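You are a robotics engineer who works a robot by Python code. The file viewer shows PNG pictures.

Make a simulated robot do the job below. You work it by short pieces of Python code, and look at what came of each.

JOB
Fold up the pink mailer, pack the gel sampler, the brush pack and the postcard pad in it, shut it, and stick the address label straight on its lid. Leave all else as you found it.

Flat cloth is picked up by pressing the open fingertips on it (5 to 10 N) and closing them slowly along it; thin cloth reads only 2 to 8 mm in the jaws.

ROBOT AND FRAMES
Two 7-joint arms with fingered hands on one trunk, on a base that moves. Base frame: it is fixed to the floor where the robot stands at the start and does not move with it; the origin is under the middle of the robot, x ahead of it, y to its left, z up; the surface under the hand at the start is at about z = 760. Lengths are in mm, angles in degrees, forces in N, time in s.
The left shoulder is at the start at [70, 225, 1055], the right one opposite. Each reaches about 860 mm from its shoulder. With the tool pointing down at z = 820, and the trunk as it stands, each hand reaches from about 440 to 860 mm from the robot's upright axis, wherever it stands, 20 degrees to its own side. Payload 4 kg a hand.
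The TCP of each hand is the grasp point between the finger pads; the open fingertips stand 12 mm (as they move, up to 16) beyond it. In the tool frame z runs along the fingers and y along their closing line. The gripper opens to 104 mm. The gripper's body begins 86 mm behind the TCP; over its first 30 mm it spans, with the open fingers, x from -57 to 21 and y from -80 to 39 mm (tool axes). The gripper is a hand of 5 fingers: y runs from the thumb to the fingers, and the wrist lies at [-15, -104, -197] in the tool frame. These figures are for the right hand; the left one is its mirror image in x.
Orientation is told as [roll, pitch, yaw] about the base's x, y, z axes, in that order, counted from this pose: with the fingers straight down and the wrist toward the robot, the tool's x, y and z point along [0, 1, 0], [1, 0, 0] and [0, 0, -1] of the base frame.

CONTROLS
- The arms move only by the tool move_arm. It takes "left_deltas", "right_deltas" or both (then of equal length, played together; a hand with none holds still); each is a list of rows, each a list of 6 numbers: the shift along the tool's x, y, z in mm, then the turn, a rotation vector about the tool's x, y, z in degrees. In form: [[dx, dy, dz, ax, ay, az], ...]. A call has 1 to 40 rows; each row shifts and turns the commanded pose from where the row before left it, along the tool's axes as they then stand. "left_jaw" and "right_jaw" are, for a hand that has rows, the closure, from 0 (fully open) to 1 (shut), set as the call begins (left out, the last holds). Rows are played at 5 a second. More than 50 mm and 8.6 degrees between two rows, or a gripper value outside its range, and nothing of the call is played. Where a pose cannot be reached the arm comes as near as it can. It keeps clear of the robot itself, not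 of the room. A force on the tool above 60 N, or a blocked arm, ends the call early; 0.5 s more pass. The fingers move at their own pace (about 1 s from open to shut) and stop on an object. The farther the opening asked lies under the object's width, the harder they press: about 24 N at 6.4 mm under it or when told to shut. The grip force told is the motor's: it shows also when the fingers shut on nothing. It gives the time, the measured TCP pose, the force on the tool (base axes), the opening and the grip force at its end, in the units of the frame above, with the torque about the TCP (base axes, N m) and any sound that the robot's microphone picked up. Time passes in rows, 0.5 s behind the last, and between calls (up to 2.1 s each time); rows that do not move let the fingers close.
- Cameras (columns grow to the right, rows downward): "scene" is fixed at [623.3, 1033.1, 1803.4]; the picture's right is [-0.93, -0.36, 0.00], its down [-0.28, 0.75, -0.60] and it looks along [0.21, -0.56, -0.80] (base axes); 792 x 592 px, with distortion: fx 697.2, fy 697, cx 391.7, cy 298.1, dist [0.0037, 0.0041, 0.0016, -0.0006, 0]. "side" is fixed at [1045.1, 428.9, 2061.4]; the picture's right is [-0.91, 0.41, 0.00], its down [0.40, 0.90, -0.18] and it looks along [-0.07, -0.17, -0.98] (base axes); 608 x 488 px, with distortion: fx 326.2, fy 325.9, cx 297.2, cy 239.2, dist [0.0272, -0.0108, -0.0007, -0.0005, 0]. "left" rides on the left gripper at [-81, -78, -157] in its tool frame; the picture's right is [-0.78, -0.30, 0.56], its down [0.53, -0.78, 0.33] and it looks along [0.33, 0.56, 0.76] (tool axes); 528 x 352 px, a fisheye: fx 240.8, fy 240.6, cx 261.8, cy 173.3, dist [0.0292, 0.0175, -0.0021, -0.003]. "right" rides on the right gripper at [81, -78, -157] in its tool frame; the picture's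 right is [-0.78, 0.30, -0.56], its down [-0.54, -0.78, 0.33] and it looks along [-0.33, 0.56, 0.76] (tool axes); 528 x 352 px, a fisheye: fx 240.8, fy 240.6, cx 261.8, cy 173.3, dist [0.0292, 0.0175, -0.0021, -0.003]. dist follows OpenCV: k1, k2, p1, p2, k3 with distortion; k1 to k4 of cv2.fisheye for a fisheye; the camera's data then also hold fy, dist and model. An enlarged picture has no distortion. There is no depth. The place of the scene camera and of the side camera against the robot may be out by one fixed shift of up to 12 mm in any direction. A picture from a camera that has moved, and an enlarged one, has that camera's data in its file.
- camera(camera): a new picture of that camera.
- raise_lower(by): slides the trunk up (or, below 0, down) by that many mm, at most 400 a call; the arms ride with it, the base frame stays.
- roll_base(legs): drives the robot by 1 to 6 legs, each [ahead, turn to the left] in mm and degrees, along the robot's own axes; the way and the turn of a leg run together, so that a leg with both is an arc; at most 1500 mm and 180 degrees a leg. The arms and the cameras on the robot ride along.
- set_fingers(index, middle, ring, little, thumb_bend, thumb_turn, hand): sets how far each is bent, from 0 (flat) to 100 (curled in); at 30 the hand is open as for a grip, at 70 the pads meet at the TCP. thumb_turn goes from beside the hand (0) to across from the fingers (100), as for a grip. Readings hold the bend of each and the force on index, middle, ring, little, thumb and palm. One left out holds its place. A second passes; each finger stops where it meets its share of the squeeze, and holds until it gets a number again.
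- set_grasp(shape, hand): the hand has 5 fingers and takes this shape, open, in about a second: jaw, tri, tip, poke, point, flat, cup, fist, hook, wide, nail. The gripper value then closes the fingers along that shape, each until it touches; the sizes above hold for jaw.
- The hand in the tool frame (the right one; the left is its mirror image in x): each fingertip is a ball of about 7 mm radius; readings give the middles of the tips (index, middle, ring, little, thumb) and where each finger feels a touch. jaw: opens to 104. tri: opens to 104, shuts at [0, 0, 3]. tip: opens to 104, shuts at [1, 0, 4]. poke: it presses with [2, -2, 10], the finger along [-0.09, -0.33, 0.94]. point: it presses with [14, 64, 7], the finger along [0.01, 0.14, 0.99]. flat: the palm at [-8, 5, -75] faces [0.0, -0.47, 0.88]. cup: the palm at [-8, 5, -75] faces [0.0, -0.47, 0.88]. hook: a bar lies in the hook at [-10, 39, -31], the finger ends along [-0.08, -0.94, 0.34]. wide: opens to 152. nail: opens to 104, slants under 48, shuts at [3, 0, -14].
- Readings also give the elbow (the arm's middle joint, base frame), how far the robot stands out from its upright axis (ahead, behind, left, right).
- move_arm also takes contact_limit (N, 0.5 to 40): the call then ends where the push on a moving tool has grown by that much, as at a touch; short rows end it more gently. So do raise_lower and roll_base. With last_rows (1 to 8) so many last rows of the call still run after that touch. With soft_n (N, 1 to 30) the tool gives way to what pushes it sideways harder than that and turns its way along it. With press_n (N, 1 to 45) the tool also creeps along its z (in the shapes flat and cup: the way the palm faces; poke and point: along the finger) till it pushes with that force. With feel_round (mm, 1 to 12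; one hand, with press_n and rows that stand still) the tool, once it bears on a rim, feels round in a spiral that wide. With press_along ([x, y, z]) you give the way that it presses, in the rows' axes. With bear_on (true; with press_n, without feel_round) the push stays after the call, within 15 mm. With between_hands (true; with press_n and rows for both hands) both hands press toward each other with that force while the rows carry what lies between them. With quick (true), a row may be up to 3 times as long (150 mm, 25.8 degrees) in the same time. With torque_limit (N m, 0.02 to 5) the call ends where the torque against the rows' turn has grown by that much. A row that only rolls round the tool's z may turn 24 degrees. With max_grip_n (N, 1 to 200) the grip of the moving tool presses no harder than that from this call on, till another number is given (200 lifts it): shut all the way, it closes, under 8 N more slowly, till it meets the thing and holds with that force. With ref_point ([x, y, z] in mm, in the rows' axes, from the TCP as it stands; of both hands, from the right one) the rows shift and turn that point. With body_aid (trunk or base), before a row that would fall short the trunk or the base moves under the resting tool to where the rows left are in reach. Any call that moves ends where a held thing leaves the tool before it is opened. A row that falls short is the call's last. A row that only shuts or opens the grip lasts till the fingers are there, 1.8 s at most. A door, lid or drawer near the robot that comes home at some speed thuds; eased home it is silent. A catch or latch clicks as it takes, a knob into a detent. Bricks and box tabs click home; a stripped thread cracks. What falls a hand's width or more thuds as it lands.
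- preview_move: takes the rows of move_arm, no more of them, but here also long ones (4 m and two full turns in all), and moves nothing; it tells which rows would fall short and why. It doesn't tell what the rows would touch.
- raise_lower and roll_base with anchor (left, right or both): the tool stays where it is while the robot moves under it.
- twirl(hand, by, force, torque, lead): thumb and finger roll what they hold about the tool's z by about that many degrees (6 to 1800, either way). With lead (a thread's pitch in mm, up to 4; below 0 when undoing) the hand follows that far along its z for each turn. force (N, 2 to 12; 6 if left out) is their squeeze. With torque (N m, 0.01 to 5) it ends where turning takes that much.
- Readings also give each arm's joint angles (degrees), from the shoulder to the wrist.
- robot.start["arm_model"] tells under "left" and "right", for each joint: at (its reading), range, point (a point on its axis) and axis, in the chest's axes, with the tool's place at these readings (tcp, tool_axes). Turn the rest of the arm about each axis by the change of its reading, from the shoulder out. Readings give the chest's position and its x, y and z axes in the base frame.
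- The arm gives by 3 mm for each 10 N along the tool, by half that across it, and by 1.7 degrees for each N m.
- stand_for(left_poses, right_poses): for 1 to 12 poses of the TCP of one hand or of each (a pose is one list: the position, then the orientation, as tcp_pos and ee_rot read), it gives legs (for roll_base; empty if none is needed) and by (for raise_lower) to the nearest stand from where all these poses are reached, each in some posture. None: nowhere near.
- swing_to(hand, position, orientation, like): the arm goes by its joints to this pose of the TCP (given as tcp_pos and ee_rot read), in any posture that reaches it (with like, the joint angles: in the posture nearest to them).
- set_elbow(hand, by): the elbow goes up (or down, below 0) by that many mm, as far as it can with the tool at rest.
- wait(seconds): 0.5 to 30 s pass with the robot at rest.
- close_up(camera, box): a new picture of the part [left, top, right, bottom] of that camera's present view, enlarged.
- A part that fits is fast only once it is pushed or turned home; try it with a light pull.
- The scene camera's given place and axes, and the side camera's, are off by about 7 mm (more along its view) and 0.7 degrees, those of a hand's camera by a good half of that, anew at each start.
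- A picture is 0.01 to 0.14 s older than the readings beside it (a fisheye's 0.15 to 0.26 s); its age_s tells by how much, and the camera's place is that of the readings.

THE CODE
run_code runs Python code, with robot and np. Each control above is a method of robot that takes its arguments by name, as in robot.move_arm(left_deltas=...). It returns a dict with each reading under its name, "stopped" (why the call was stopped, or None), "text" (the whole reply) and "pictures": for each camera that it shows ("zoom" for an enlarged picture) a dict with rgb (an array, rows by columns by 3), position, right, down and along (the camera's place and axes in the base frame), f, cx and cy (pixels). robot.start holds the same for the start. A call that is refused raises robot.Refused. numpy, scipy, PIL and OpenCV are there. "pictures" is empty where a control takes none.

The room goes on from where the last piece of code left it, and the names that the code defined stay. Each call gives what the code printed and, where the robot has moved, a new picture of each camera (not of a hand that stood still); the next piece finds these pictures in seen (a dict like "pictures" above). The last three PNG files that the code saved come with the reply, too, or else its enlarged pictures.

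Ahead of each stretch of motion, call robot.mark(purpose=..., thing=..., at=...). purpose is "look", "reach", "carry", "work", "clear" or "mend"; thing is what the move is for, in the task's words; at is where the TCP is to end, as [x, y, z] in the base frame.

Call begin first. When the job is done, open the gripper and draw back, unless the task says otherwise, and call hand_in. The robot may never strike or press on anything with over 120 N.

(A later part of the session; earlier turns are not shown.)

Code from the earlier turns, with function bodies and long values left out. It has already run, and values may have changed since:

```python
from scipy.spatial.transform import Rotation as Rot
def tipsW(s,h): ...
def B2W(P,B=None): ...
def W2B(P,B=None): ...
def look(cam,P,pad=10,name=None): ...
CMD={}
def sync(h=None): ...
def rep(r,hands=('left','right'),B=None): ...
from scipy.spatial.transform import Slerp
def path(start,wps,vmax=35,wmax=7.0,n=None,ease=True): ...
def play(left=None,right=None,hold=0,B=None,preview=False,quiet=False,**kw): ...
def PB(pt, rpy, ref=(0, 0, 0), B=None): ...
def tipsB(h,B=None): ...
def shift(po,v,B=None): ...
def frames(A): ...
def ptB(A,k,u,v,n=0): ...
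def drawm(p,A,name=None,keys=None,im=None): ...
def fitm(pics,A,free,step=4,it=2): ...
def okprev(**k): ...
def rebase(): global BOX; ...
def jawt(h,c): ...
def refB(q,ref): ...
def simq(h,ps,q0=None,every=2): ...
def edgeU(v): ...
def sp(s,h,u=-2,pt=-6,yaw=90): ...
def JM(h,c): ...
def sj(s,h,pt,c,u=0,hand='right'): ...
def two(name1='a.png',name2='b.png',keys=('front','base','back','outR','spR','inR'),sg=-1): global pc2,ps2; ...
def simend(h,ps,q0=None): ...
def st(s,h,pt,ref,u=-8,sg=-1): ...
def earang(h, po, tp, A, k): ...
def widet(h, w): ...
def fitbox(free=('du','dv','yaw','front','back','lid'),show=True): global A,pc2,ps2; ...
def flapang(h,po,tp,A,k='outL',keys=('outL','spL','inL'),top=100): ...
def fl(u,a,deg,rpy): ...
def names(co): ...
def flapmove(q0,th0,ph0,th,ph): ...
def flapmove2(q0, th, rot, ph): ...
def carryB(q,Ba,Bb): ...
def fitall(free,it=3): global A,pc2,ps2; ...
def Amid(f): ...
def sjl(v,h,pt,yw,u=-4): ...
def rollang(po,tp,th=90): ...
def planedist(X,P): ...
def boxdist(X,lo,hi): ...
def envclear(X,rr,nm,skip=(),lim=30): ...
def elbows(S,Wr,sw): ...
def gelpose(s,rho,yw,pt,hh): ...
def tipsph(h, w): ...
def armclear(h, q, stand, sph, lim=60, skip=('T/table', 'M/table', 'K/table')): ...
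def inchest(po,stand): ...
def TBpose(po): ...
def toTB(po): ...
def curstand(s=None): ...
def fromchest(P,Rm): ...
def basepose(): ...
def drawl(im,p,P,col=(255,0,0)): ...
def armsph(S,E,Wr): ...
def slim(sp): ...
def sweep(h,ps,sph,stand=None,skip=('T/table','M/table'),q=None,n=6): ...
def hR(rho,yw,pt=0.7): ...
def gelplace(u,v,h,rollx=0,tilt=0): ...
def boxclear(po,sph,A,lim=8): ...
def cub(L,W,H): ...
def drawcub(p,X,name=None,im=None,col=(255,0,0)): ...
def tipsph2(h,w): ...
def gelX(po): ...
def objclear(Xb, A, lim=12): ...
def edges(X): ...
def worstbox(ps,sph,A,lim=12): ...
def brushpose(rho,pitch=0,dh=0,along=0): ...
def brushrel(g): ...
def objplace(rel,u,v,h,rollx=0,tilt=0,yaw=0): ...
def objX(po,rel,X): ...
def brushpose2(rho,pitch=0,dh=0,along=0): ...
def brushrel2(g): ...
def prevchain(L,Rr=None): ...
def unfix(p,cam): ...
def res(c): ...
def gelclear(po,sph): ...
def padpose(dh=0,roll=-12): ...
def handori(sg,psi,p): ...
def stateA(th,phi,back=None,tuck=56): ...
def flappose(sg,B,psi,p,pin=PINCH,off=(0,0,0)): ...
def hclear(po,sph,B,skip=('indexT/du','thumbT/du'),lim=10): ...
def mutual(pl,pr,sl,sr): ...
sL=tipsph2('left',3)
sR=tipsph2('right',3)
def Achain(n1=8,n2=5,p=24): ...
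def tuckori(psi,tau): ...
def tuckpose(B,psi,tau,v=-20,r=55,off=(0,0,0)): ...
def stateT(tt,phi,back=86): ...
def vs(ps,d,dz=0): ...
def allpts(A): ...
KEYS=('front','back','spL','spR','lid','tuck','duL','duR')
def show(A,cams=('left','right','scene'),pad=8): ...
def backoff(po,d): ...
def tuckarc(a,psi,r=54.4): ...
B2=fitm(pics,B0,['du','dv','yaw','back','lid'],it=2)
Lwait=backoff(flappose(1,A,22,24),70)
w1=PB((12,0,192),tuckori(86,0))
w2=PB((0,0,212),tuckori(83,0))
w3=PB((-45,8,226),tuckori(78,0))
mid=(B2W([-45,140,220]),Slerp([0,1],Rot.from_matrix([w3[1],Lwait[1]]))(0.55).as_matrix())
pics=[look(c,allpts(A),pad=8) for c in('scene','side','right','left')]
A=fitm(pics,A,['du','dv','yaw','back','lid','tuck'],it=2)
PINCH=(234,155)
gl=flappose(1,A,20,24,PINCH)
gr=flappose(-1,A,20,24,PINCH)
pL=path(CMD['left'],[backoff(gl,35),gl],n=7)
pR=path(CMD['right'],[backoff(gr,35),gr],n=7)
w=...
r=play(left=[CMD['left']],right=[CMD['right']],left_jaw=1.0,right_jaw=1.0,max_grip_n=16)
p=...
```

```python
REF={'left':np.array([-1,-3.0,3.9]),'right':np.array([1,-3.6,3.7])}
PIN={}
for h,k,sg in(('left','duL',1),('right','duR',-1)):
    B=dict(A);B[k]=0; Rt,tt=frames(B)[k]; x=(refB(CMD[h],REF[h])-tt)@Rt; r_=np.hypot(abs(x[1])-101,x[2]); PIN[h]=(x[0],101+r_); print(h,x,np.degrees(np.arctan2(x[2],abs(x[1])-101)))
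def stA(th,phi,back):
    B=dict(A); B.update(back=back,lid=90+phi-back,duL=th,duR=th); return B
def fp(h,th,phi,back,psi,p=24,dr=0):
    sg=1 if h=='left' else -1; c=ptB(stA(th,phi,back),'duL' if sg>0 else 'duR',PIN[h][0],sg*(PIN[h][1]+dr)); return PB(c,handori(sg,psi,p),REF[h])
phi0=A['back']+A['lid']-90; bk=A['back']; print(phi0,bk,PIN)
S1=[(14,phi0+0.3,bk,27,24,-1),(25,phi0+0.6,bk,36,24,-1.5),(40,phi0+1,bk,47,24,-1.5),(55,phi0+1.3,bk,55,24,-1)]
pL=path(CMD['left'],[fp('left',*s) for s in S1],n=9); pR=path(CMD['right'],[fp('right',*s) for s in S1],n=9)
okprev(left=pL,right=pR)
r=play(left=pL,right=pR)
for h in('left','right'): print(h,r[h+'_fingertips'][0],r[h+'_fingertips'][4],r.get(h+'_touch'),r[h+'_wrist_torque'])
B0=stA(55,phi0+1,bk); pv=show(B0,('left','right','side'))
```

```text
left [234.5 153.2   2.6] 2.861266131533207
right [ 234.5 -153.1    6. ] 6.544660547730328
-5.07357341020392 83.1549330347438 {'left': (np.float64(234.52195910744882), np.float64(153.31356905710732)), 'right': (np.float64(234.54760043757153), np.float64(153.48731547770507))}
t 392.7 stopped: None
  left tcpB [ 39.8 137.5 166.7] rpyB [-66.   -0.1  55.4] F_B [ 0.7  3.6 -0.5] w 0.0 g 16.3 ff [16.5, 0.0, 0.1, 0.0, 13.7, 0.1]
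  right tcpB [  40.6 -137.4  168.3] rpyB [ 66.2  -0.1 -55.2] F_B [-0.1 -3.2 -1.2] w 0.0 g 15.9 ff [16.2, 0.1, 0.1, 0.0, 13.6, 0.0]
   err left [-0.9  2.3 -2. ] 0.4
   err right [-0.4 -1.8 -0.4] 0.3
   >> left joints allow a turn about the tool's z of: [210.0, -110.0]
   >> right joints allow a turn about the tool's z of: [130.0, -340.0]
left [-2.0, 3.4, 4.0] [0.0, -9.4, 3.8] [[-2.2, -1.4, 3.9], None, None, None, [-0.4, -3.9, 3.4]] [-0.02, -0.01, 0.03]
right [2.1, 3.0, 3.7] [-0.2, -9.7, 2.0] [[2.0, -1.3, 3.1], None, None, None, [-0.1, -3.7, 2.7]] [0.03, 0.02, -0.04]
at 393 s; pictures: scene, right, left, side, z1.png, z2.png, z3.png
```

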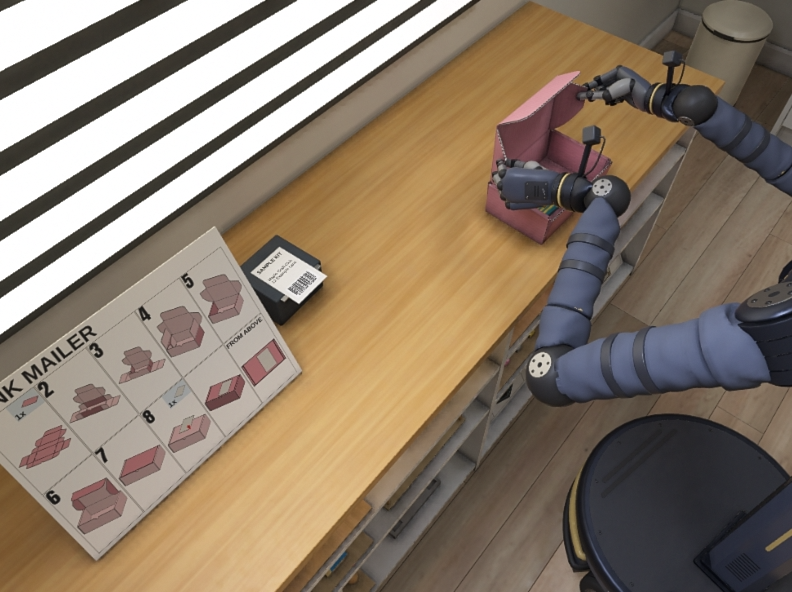

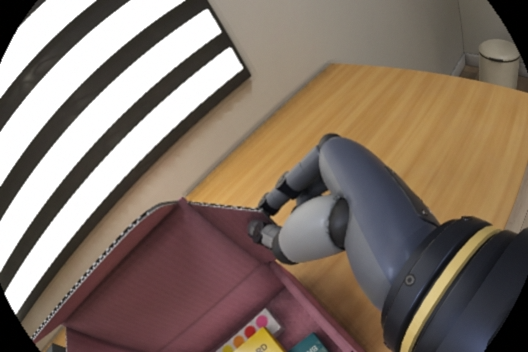

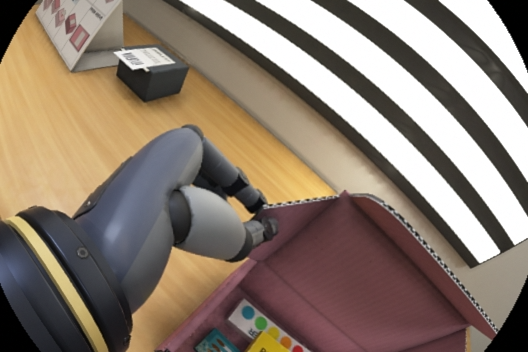

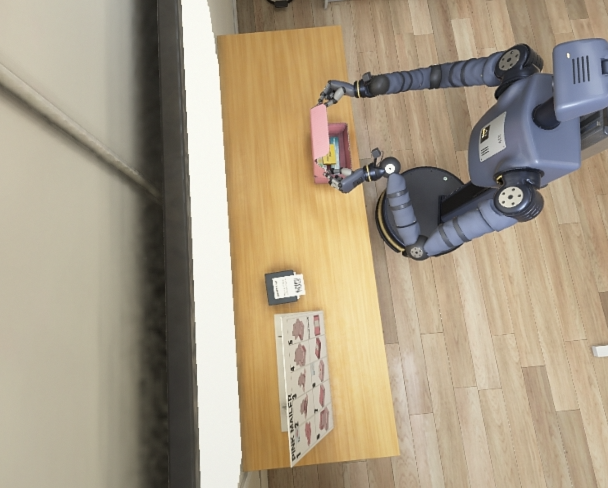

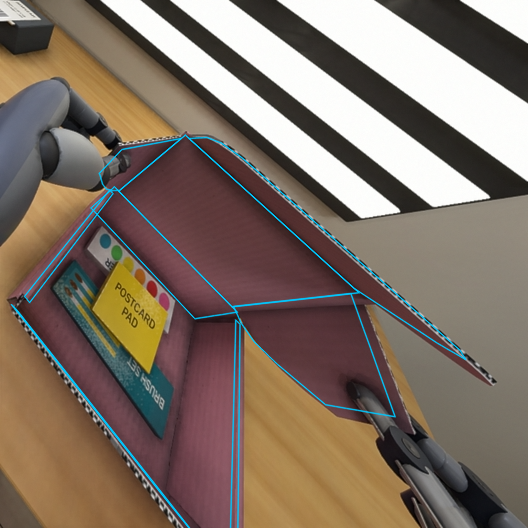

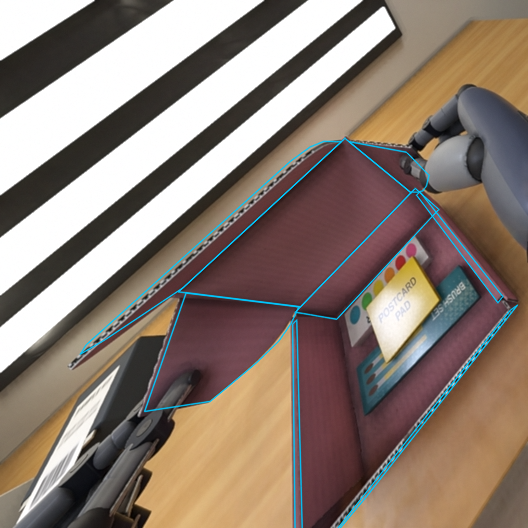

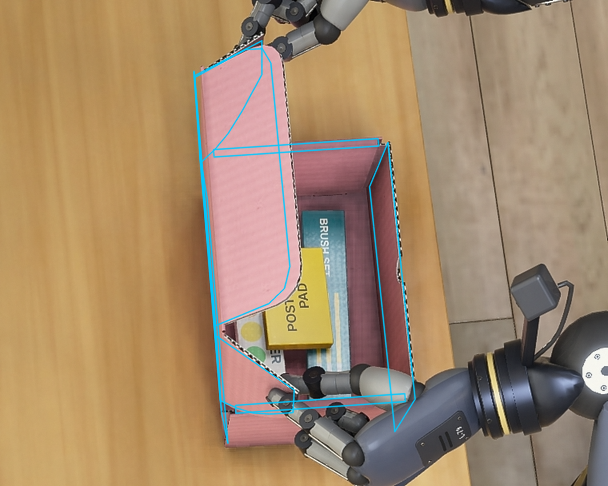

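```python
S2=[(68,-3,bk,61,24,-1),(83,-2.3,bk,66,24,-1),(98,-1.5,bk+0.5,69,24,-1)]
S3=[(98,10,86,69,24,-1),(98,22,88,69,24,-1),(98,34,89,69,24,-1),(98,45,89,69,24,-1)]
for s in S2+S3:
    l=fp('left',*s); r_=fp('right',*s); B=stA(s[0]-4,s[1],s[2]); print(s,W2B(l[0]).round(),mutual(l,r_,sL,sR),hclear(l,sL,B))
pL=path(CMD['left'],[fp('left',*s) for s in S2],n=7); pR=path(CMD['right'],[fp('right',*s) for s in S2],n=7)
okprev(left=pL+[fp('left',*s) for s in S3],right=pR+[fp('right',*s) for s in S3])
r=play(left=pL,right=pR)
for h in('left','right'): print(h,r[h+'_fingertips'][0],r[h+'_fingertips'][4],r.get(h+'_touch'),r[h+'_wrist_torque'],r[h+'_joint angles'])
B0=stA(95,-1,bk); pv=show(B0,('left','right','side'))
```

```text
(68, -3, np.float64(83.1549330347438), 61, 24, -1) [ 33. 125. 169.] (161, 'wrist', 'wrist') {'middleK/duL': 6, 'thumbD/duL': 7, 'indexD/duL': 8}
(83, -2.3, np.float64(83.1549330347438), 66, 24, -1) [ 29. 112. 168.] (97, 'wrist', 'wrist') {'thumbD/duL': 5, 'middleK/duL': 6, 'indexD/duL': 8, 'thumbM/duL': 9}
(98, -1.5, np.float64(83.6549330347438), 69, 24, -1) [ 26.  98. 168.] (48, 'wrist', 'wrist') {'thumbD/duL': 2, 'thumbM/duL': 6, 'middleK/duL': 7, 'indexD/duL': 8}
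(98, 10, 86, 69, 24, -1) [  6.  98. 156.] (48, 'wrist', 'wrist') {'thumbD/duL': 2, 'thumbM/duL': 5, 'middleK/duL': 7, 'indexD/duL': 8}
(98, 22, 88, 69, 24, -1) [-13.  98. 141.] (48, 'wrist', 'wrist') {'thumbD/duL': 2, 'middleK/duL': 5, 'thumbM/duL': 5, 'indexD/duL': 8}
(98, 34, 89, 69, 24, -1) [-26.  98. 122.] (48, 'wrist', 'wrist') {'thumbD/duL': 2, 'middleK/duL': 4, 'thumbM/duL': 5, 'indexD/duL': 8}
(98, 45, 89, 69, 24, -1) [-34.  98. 104.] (48, 'wrist', 'wrist') {'thumbD/duL': 3, 'middleK/duL': 5, 'thumbM/duL': 6, 'littleK/front': 7, 'littleK/outL': 7}
t 394.6 stopped: None
  left tcpB [ 26.2 101.2 167.3] rpyB [-66.2   0.1  69.8] F_B [0.6 5.9 0.1] w 0.0 g 16.0 ff [23.0, 0.0, 0.0, 0.0, 17.1, 0.0]
  right tcpB [  25.8 -102.9  167.2] rpyB [ 66.5  -0.1 -69.2] F_B [ 0.3 -6.1 -1.1] w 0.0 g 16.2 ff [22.6, 0.0, 0.1, 0.0, 16.7, 0.0]
   err left [-0.2  3.1 -0.3] 0.8
   err right [-0.9 -4.4 -0.3] 0.5
   >> left joints allow a turn about the tool's z of: [210.0, -70.0]
   >> right joints allow a turn about the tool's z of: [90.0, -340.0]
left [-1.5, 4.5, 4.3] [-1.8, -10.4, 2.8] [[-1.8, 0.1, 4.8], None, None, None, [-0.1, -7.3, -3.6]] [0.05, -0.06, 0.29] [41.0, 10.7, -55.9, 101.7, -31.9, -102.1, 144.3]
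right [2.1, 3.0, 3.7] [1.6, -11.0, 2.9] [[2.3, -1.0, 4.7], None, None, None, [0.8, -7.1, -3.0]] [-0.04, 0.01, -0.19] [27.3, 13.1, -30.1, 106.6, -20.0, -67.5, 117.2]
at 395 s; pictures: scene, right, left, side, z1.png, z2.png, z3.png
```

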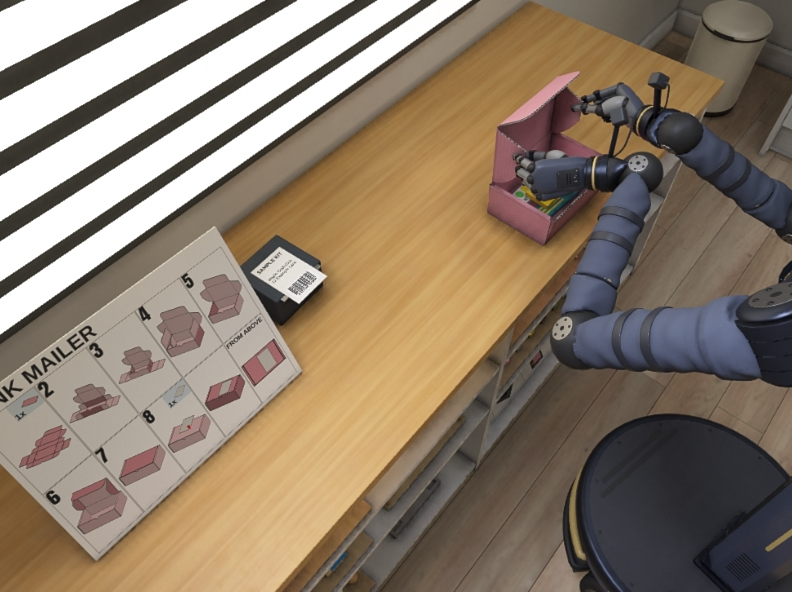

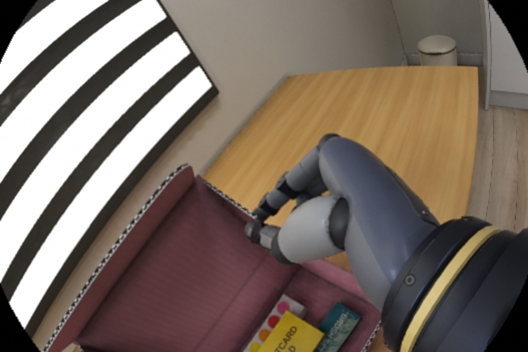

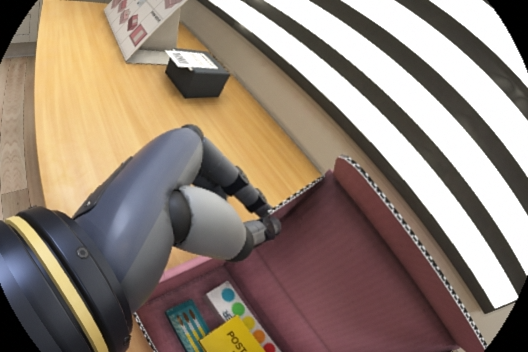

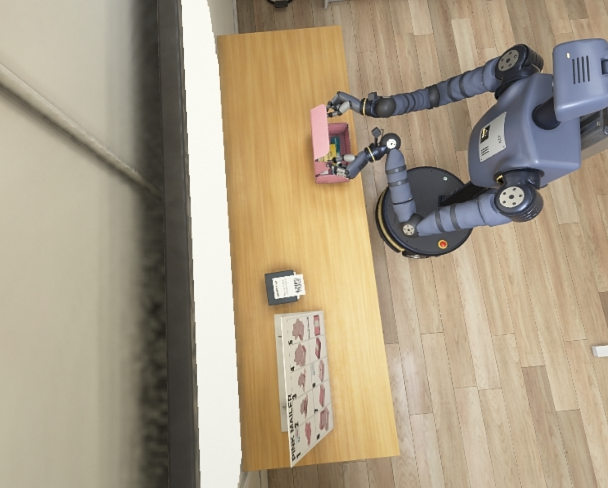

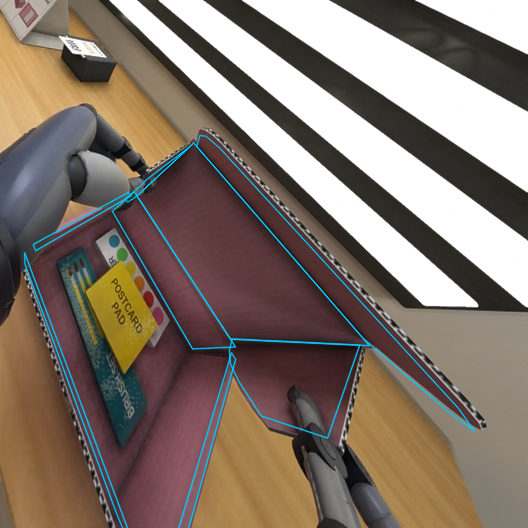

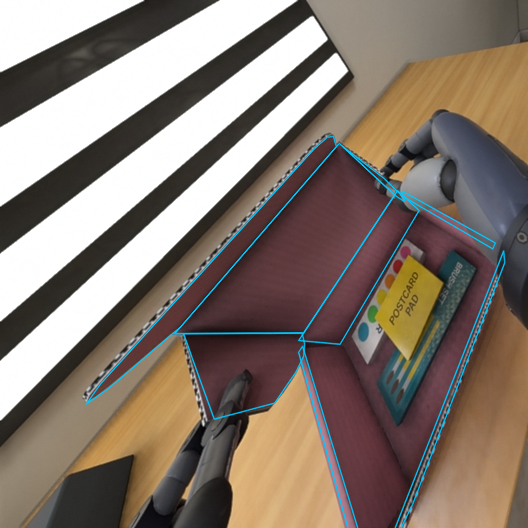

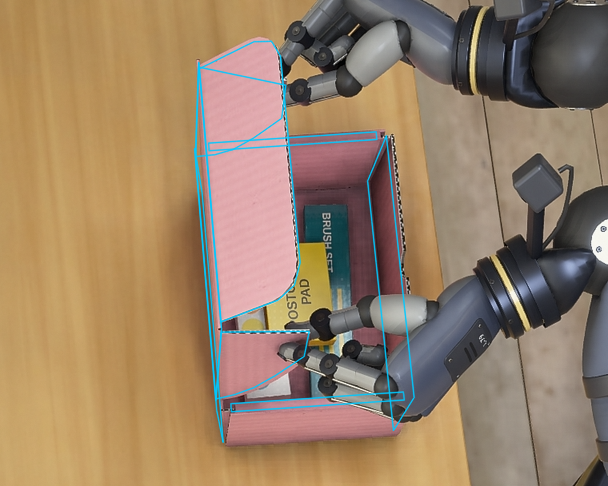

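```python
S3=[(99,10,86,69,24,-1),(99,22,88,69,24,-1)]
pL=path(CMD['left'],[shift(fp('left',*s),[-2,0,0]) for s in S3],n=6); pR=path(CMD['right'],[shift(fp('right',*s),[-2,0,0]) for s in S3],n=6)
robot.mark(purpose='work',thing="mailer's lid",at=pL[-1][0].round().tolist())
r=play(left=pL,right=pR,contact_limit=9)
for h in('left','right'): print(h,r[h+'_fingertips'][0],r[h+'_fingertips'][4],r.get(h+'_touch'),r[h+'_wrist_torque'])
B0=stA(94,22,88); B0['du']=-2; pv=show(B0,('left','right','scene'))
```

```text
t 397.2 stopped: None
  left tcpB [-15.4 100.4 142.7] rpyB [-66.7  -0.2  69.8] F_B [0.7 5.8 3.5] w 0.0 g 16.2 ff [23.1, 0.0, 0.1, 0.0, 17.6, 0.0]
  right tcpB [ -16.8 -101.7  145.1] rpyB [ 66.8  -0.3 -69.5] F_B [ 0.4 -5.1  2.3] w 0.0 g 15.7 ff [21.5, 0.0, 0.0, 0.0, 16.3, 0.0]
   err left [-0.9  3.2  1.8] 1.1
   err right [-2.6 -4.   4.3] 1.0
   >> left joints allow a turn about the tool's z of: [210.0, -60.0]
   >> right joints allow a turn about the tool's z of: [80.0, -80.0]
left [-1.5, 4.5, 4.3] [-1.0, -9.9, 2.9] [[-1.7, 1.3, 6.0], None, None, None, [0.6, -7.1, -3.1]] [-0.03, -0.15, 0.25]
right [2.1, 3.0, 3.7] [1.5, -11.0, 3.4] [[3.4, -0.4, 4.9], None, None, None, [0.1, -9.2, -3.6]] [-0.04, -0.16, -0.29]
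at 397 s; pictures: scene, right, left, side, z1.png, z2.png, z3.png
```

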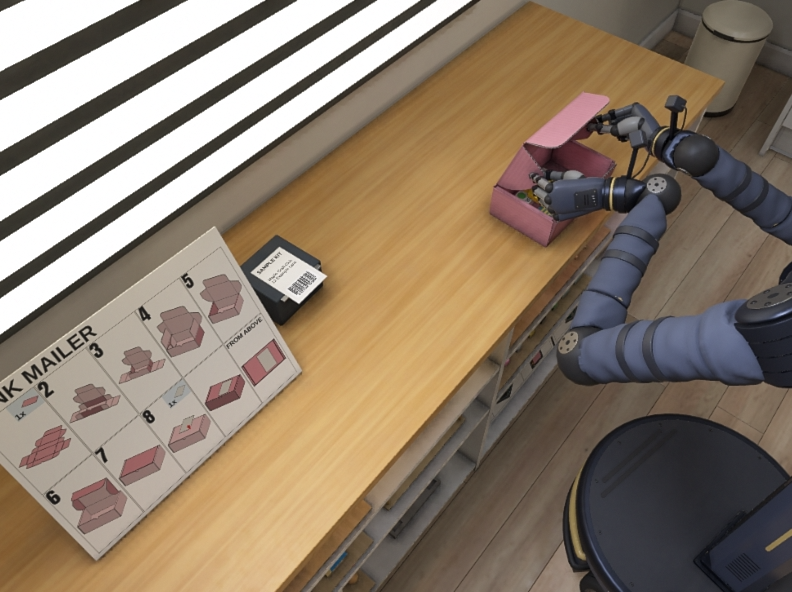

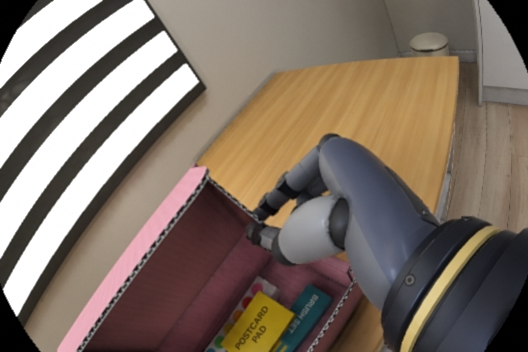

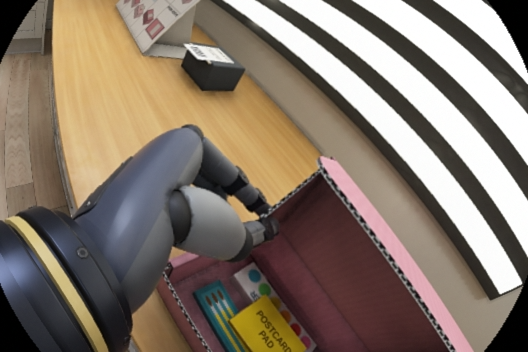

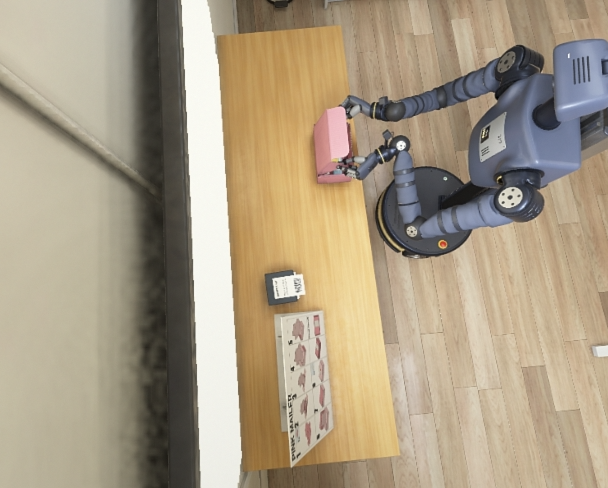

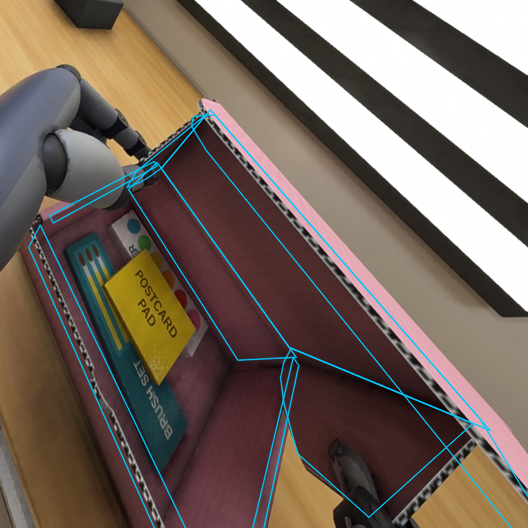

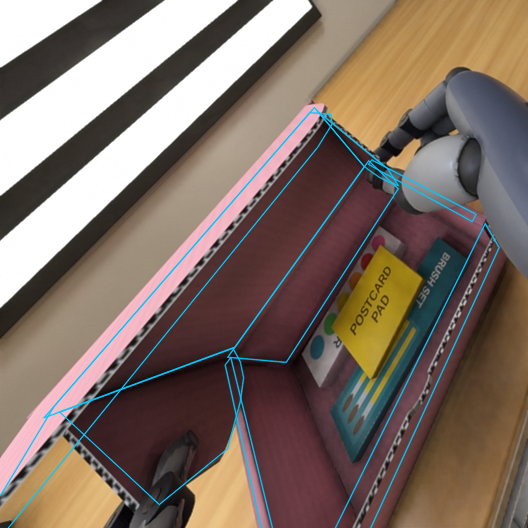

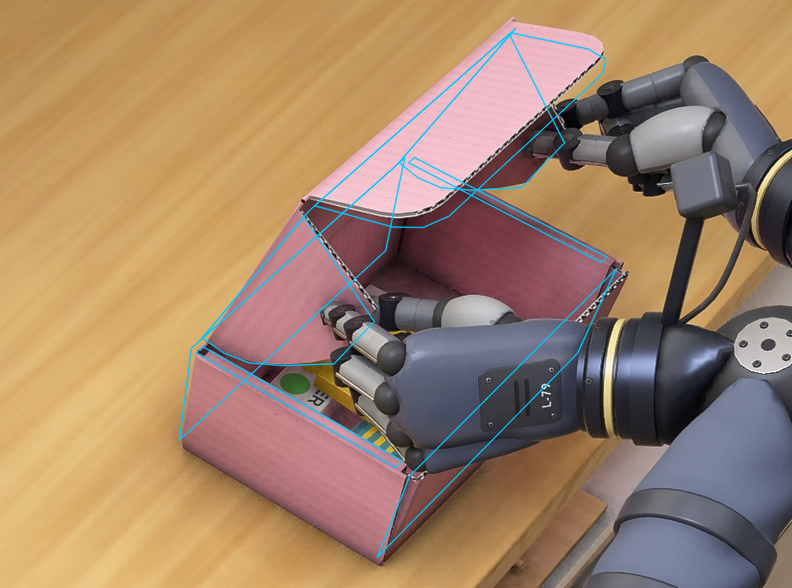

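```python
S4=[(99,31,89,69,23,-1),(99,40,89,69,22.5,-1),(99,49,89,69,22,-1)]
B=stA(94,46,89)
print(hclear(fp('left',*S4[-1]),sL,B),hclear(fp('right',*S4[-1]),sR,B))
pL=path(CMD['left'],[shift(fp('left',*s),[2,0,0]) for s in S4],n=7); pR=path(CMD['right'],[shift(fp('right',*s),[3,0,-1]) for s in S4],n=7)
okprev(left=pL,right=pR)
r=play(left=pL,right=pR,contact_limit=9)
for h in('left','right'): print(h,r[h+'_fingertips'][0],r[h+'_fingertips'][4],r.get(h+'_touch'),r[h+'_wrist_torque'])
B0=stA(93,45,89); B0['du']=-2
pics=[look(c,allpts(B0),pad=8) for c in('scene','side')]
B3=fitm(pics,B0,['du','dv','yaw','lid','tuck'],it=2); pv=show(B3,('left','side','scene'))
```

```text
{'ringK/outL': -1, 'littleK/front': 0, 'ringK/spL': 0, 'ringK/inL': 1, 'ringK/front': 3} {'ringK/outR': -1, 'ringK/spR': -1, 'littleK/front': 0, 'ringK/inR': 1, 'littleK/outR': 2}
t 399.7 stopped: None
  left tcpB [-34.1 100.5  97.6] rpyB [-68.5  -0.2  69.9] F_B [-0.5  4.4  3.2] w 0.0 g 16.0 ff [21.9, 0.0, 0.1, 0.1, 17.6, 0.1]
  right tcpB [ -34.9 -100.5   99. ] rpyB [ 68.9  -0.4 -69.3] F_B [-0.5 -5.5  2.9] w 0.7 g 16.3 ff [21.1, 0.0, 0.0, 0.0, 16.8, 0.1]
   err left [-0.8  3.3  1.3] 1.1
   err right [-2.8 -2.8  3.9] 1.0
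   >> left joints allow a turn about the tool's z of: [360.0, -60.0]
   >> right joints allow a turn about the tool's z of: [80.0, -220.0]
left [-1.5, 4.5, 4.3] [0.4, -8.9, 2.5] [[-2.4, 1.2, 5.8], None, None, None, [1.5, -6.9, -4.2]] [-0.03, -0.13, 0.26]
right [2.2, 1.1, 4.8] [0.3, -10.9, 3.3] [[2.6, -0.7, 4.7], None, None, None, [-0.3, -9.6, -4.6]] [0.0, -0.13, -0.28]
{'pitch': 0.0, 'dh': 0.0, 'du': -3.1, 'front': 85.7, 'dv': -0.3, 'yaw': 0.1, 'back': 89.0, 'lid': 46.4, 'outL': 90.0, 'outR': 90.0, 'duR': 93.0, 'feR': 89.0, 'beR': 89.0, 'spR': 90.0, 'inR': 88.0, 'beL': 90.0, 'feL': 90.0, 'roll': 0.0, 'spL': 90.0, 'inL': 89.0, 'tuck': 52.0, 'duL': 93.0}
at 400 s; pictures: scene, right, left, side, z1.png, z2.png, z3.png
```

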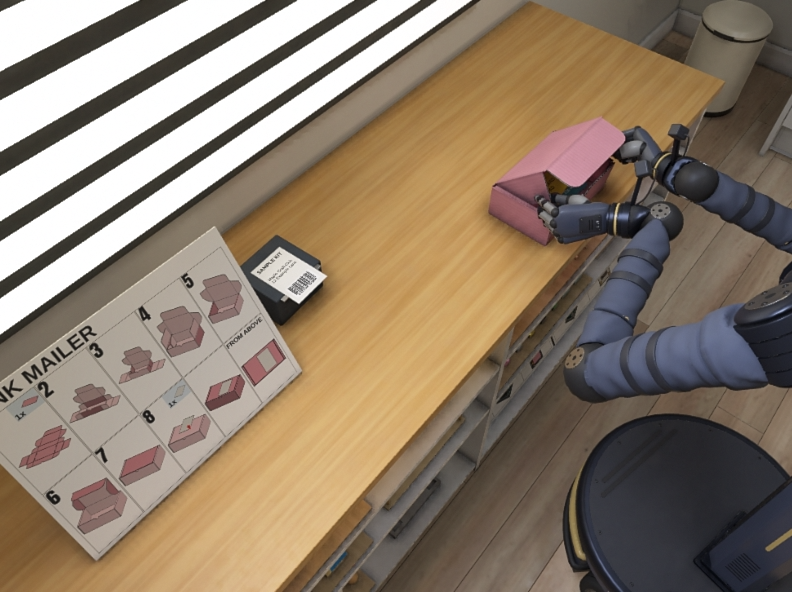

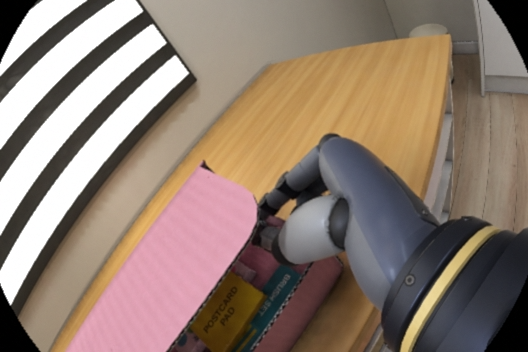

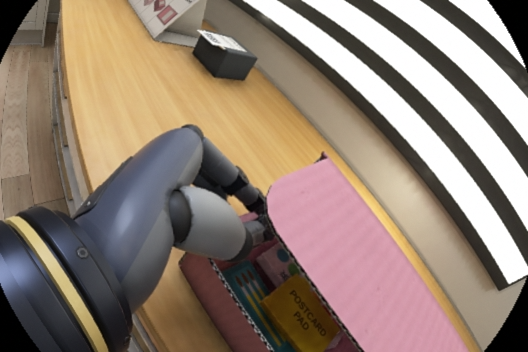

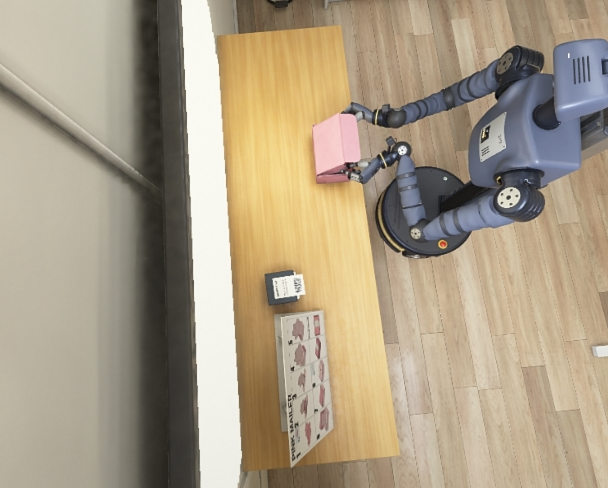

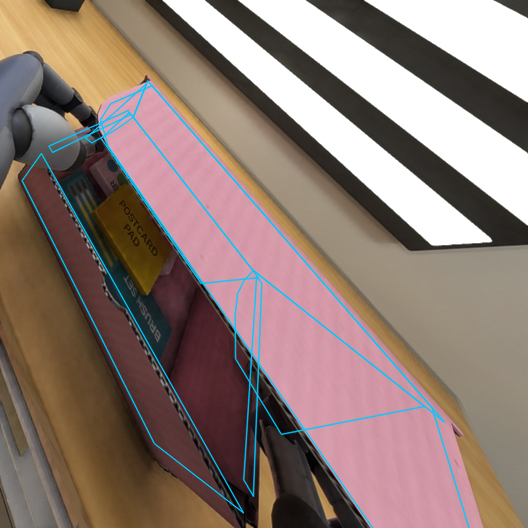

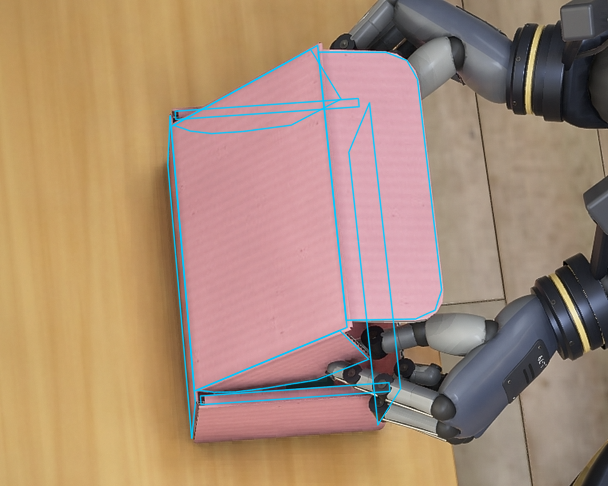

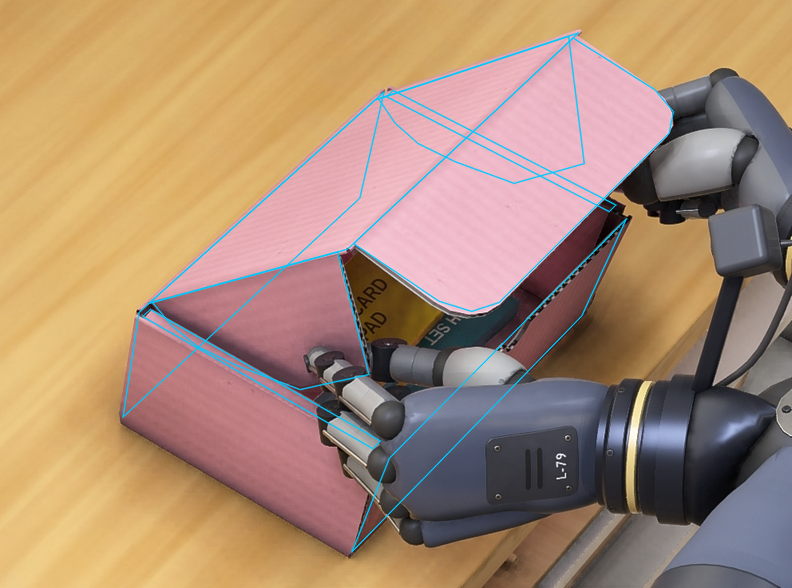

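```python
A=dict(B3); rebase(); A.update(duL=90,duR=90)
def stB(phi,tt):
    B=dict(A); B.update(back=89,lid=phi+1,tuck=tt); return B
def jawsph(h,w):
    C,rr,nm=tipsph2('right',w); nm=np.array(nm); k=np.array([x.startswith(('index','thumb','thenar','palm','wrist','bracket','cam')) for x in nm]); ix=np.array([x.startswith('index') for x in nm])
    Cs=[C[k]+np.where(ix[k][:,None],[4,0,0],0)]; rs=[rr[k]]; ns=list(nm[k])
    for n_,dx,dz in(('middle',-14,1),('ring',-32,-3),('little',-48,-20)):
        c=C[ix].copy(); f=np.clip((c[:,2]+82)/85,0,1); c[:,0]+=dx; c[:,2]+=dz*f; Cs.append(c); rs.append(rr[ix]); ns+=[x.replace('index',n_) for x in nm[ix]]
    return np.vstack(Cs)*[1 if h=='right' else -1,1,1],np.concatenate(rs),ns
def vgrip(phi,tt,r,tf,tth,v=8,gapf=0,gapt=0):
    # tf,tth: finger and thumb tip (y,z) in the tool frame
    B=stB(phi,tt); T_=ptB(B,'tuck',275+r,0,-(8.7+gapt))[[0,2]]; d=np.linalg.norm(np.subtract(tf,tth))
    ss=np.arange(30,133,0.1); R_,t_=frames(B)['lid']; F_=(np.c_[141.5+ss,0*ss,-(8.2+gapf)+0*ss]@R_.T+t_)[:,[0,2]]; i=np.abs(np.linalg.norm(F_-T_,axis=1)-d).argmin(); F_=F_[i]
    ang=np.degrees(np.arctan2(*(F_-T_)[::-1])+np.arctan2(tf[1]-tth[1],tf[0]-tth[0]))
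    return PB([T_[0],v,T_[1]],tuckori(ang,0),[0,tth[0],tth[1]]),round(ss[i]),round(ang)
VS=[(45.4,52,42),(47,68,43),(50,84,44),(54,98,44),(58,108,44),(63,109,41),(68,106,35)]
tf=(37,5.5); tth=(-37.5,3.5); js=jawsph('right',60)
for s in VS:
    po,ss,ang=vgrip(*s,tf,tth); print(s,W2B(po[0]).round(),ss,ang,'tip',ptB(stB(*s[:2]),'tuck',342,0).round(),hclear(po,js,stB(*s[:2]),skip=('T/lid','thumbT/tuck')))
V0=vgrip(*VS[0],tf,tth,gapf=1,gapt=2)[0]
cR=CMD['right']
e1=shift(backoff(cR,3),[0,-3,4]); e2=shift(backoff(cR,20),[0,-4,7]); e3=shift(backoff(cR,62),[0,-14,5])
sl=Slerp([0,1],Rot.from_matrix([cR[1],V0[1]]))
e4=(B2W([-110,-185,160]),sl(0.28).as_matrix()); e5=(B2W([-75,-150,235]),sl(0.65).as_matrix()); e6=shift(V0,[0,-10,48])
pR1=[cR,e1]+path(e1,[e2,e3,e4,e5,e6],vmax=30,wmax=7.5)
Lh=shift(CMD['left'],[0,5.5,0]); w={}; mm=999
for po in pR1[2:]:
    for k,v in hclear(po,tipsph2('right',26),A,skip=(),lim=12).items(): w[k]=min(w.get(k,99),v)
    mm=min(mm,mutual(Lh,po,sL,tipsph2('right',26))[0])
print(len(pR1),w,mm); simq('right',pR1+[V0]+[vgrip(*s,tf,tth)[0] for s in VS],every=4); okprev(left=[Lh],right=pR1+[V0])
```

```text
BOX TB [660.  162.2   0. ] -1.26
(45.4, 52, 42) [-30.   8. 164.] 101 -14 tip [-91.   0. 158.] {'middleD/lid': 10}
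(47, 68, 43) [-32.   8. 154.] 98 -5 tip [-88.   0. 136.] {'middleD/lid': 10}
(50, 84, 44) [-32.   8. 141.] 93 5 tip [-80.   0. 112.] {'middleD/lid': 9, 'indexD/lid': 10}
(54, 98, 44) [-29.   8. 127.] 84 11 tip [-69.   0.  92.] {'middleD/lid': 9, 'thumbD/tuck': 9, 'indexD/lid': 10}
(58, 108, 44) [-26.   8. 116.] 76 15 tip [-59.   0.  79.] {'thumbD/tuck': 8, 'middleD/lid': 9, 'indexD/lid': 10}
(63, 109, 41) [-28.   8. 108.] 73 16 tip [-58.   0.  67.] {'thumbD/tuck': 7, 'middleD/lid': 9, 'indexD/lid': 10}
(68, 106, 35) [-30.   8. 103.] 72 16 tip [-60.   0.  56.] {'thumbD/tuck': 6, 'middleD/lid': 10}
21 {'ringK/outR': 9, 'thumbT/duR': 9, 'ringK/spR': 10, 'middleK/duR': 11, 'thumbD/duR': 11} 61
0 True [13, 17, -32, 111, -30, -60, 127]
4 True [7, 24, -28, 124, -25, -63, 124]
8 True [16, 51, -22, 130, 17, -64, 104]
12 True [48, 50, -33, 120, 47, -82, 75]
16 True [68, 34, -46, 102, 54, -96, 54]
20 True [77, 14, -58, 83, 54, -101, 44]
24 True [65, 22, -65, 102, 33, -86, 55]
28 True [57, 25, -69, 107, 17, -77, 62]
at 400 s; pictures: scene, side
```

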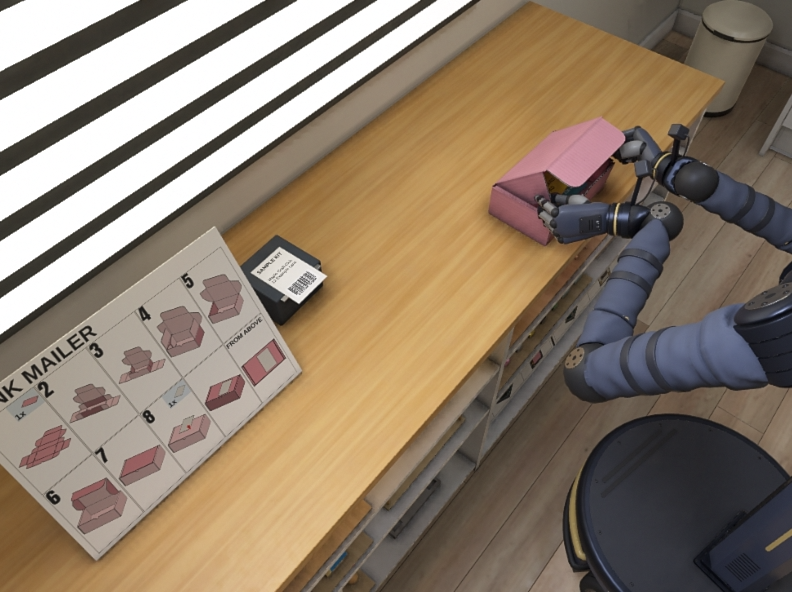

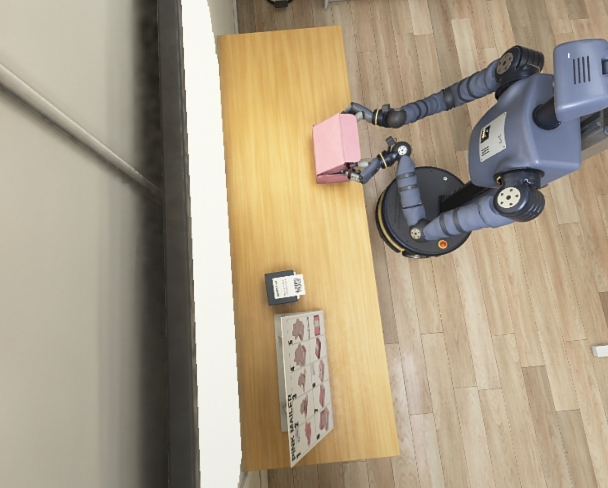

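```python
robot.mark(purpose='reach',thing="mailer's lid and tuck flap",at=V0[0].round().tolist())
r=play(left=[shift(CMD['left'],[0,3,0]),Lh],right=pR1,right_jaw=0.75)
if not r['stopped']:
    r=rep(robot.set_grasp(shape='jaw',hand='right')); print(r['right_fingertips'],r['right_joint angles'],r['left_wrist_torque'])
pics=[look(c,allpts(A),pad=8) for c in('scene','side')]
B3=fitm(pics,A,['du','dv','yaw','lid','tuck'],it=2); pv=show(B3,('right','side','scene'))
```

```text
t 405.1 stopped: None
  left tcpB [-31.1 104.1  97.3] rpyB [-68.3  -0.2  69.4] F_B [0.  1.4 2.7] w 0.0 g 15.7 ff [17.0, 0.0, 0.0, 0.0, 16.0, 0.1]
  right tcpB [-31.4  -0.9 213.4] rpyB [ 0.1 14.2  0.5] F_B [-0.1 -1.  -0.4] w 26.2 g 0.1 ff [0.0, 0.0, 0.1, 0.1, 0.0, 0.0]
   err left [-1.1  1.   1. ] 0.6
   err right [-1.2  1.1 -0.6] 0.5
   >> left joints allow a turn about the tool's z of: [220.0, -60.0]
   >> right joints allow a turn about the tool's z of: [100.0, -100.0]
t 406.0 stopped: None
  left tcpB [-31.1 104.1  97.3] rpyB [-68.3  -0.2  69.4] F_B [0.3 1.1 2.6] w 0.0 g 16.5 ff [17.1, 0.1, 0.1, 0.1, 15.8, 0.1]
  right tcpB [-31.4  -0.9 213.5] rpyB [ 0.1 14.2  0.5] F_B [0.3 0.1 0.2] w 101.5 g 0.1 ff [0.1, 0.1, 0.1, 0.0, 0.0, 0.0]
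[[1.6, 56.3, 4.3], [-10.4, 56.4, 4.8], [-28.0, 54.9, 2.5], [-44.4, 47.1, -14.6], [0.5, -59.1, 1.8]] [76.2, 14.4, -57.2, 83.7, 54.1, -100.8, 44.0] [-0.03, -0.04, 0.12]
{'pitch': 0.0, 'dh': 0.0, 'du': -1.2, 'front': 85.7, 'dv': -3.0, 'yaw': -1.4, 'back': 89.0, 'lid': 46.8, 'outL': 90.0, 'outR': 90.0, 'duR': 90.0, 'feR': 89.0, 'beR': 89.0, 'spR': 90.0, 'inR': 88.0, 'beL': 90.0, 'feL': 90.0, 'roll': 0.0, 'spL': 90.0, 'inL': 89.0, 'tuck': 51.2, 'duL': 90.0}
at 406 s; pictures: scene, right, left, side, z1.png, z2.png, z3.png
```

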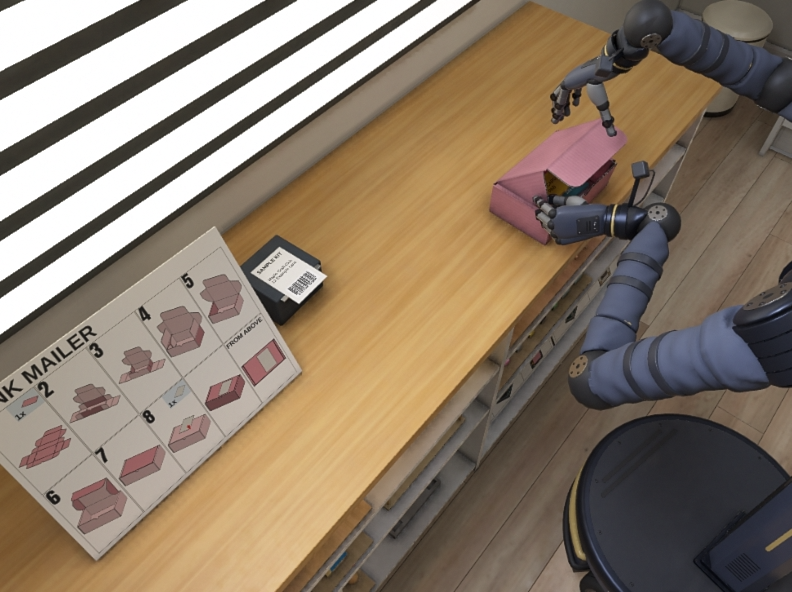

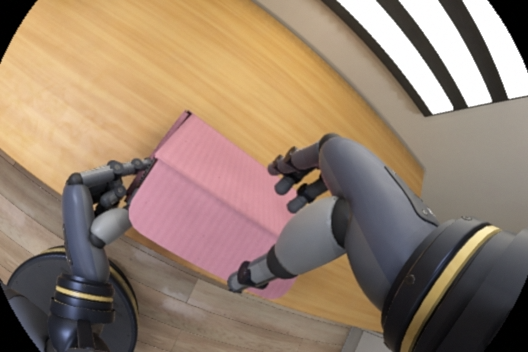

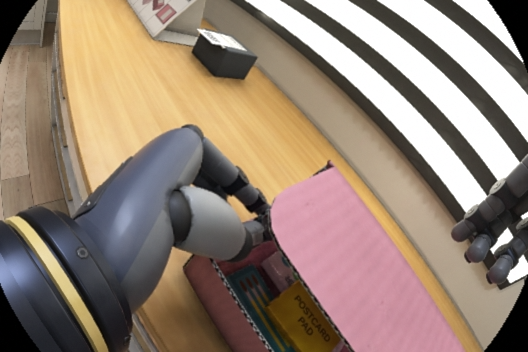

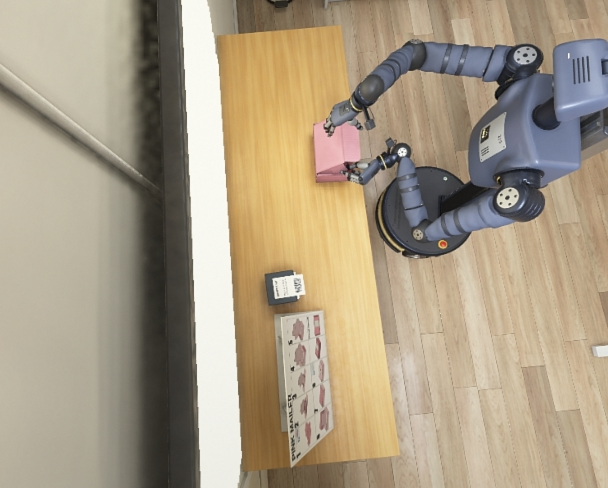

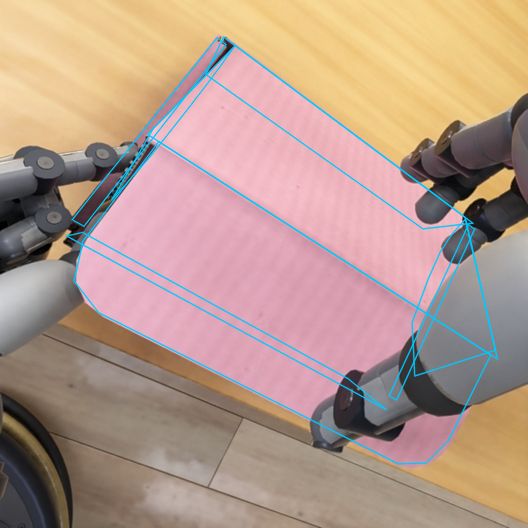

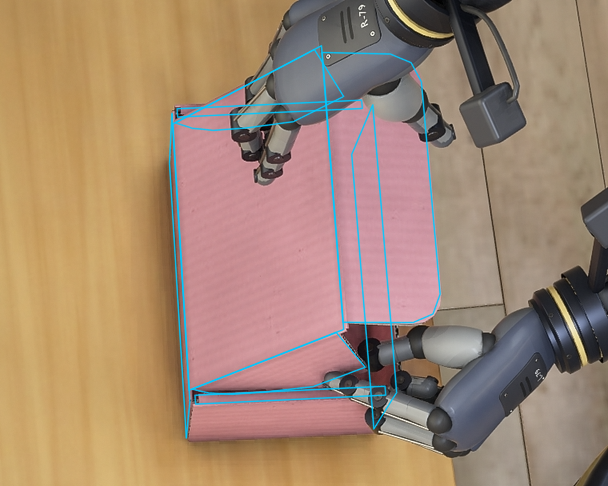

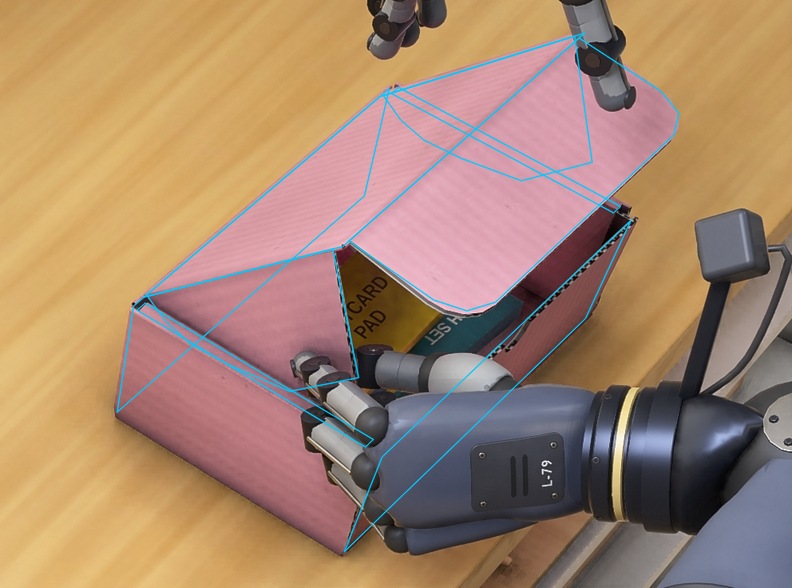

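```python
A=dict(B3); rebase()
V0=vgrip(45.8,51.5,42,tf,tth,v=4,gapf=1,gapt=2)[0]
r=play(right=path(CMD['right'],[V0],n=7),right_jaw=0.42,hold=1)
print(r['right_fingertips'],r.get('right_touch'),r['left_contact_force'])
for k in('lid','tuck'):
    Rt,tt=frames(A)[k]; print(k,((tipsB('right')-tt)@Rt).round(1).tolist())
look('left',tipsW(r,'right')[[0,1,4]],pad=25,name='z1.png'); look('scene',tipsW(r,'right')[[0,1,4]],pad=30,name='z2.png')
```

```text
BOX TB [658.8 159.2   0. ] -2.68
t 407.8 stopped: None
  right tcpB [-32.7   4.5 164.1] rpyB [ 0.1 14.1  0.4] F_B [ 0.1 -0.6  0.9] w 60.7 g 0.1 ff [0.0, 0.0, 0.0, 0.0, 0.0, 0.0]
   err right [-2.   0.5 -1.4] 0.4
   >> right joints allow a turn about the tool's z of: [100.0, -110.0]
[[6.1, 36.5, 4.5], [-10.5, 38.3, 4.5], [-28.4, 37.5, -0.3], [-42.2, 39.8, -11.7], [0.0, -37.9, 2.1]] None [0.6, 0.4, 2.7]
lid [[245.4, 10.9, -7.6], [243.8, -5.7, -8.5], [246.8, -23.6, -12.3], [250.4, -37.4, -23.4], [311.0, 4.3, 27.7]]
tuck [[250.6, 10.9, 18.3], [248.8, -5.7, 19.0], [247.7, -23.6, 14.3], [241.4, -37.4, 4.5], [319.1, 4.3, -10.7]]
at 408 s; pictures: scene, right, side, z1.png, z2.png
```

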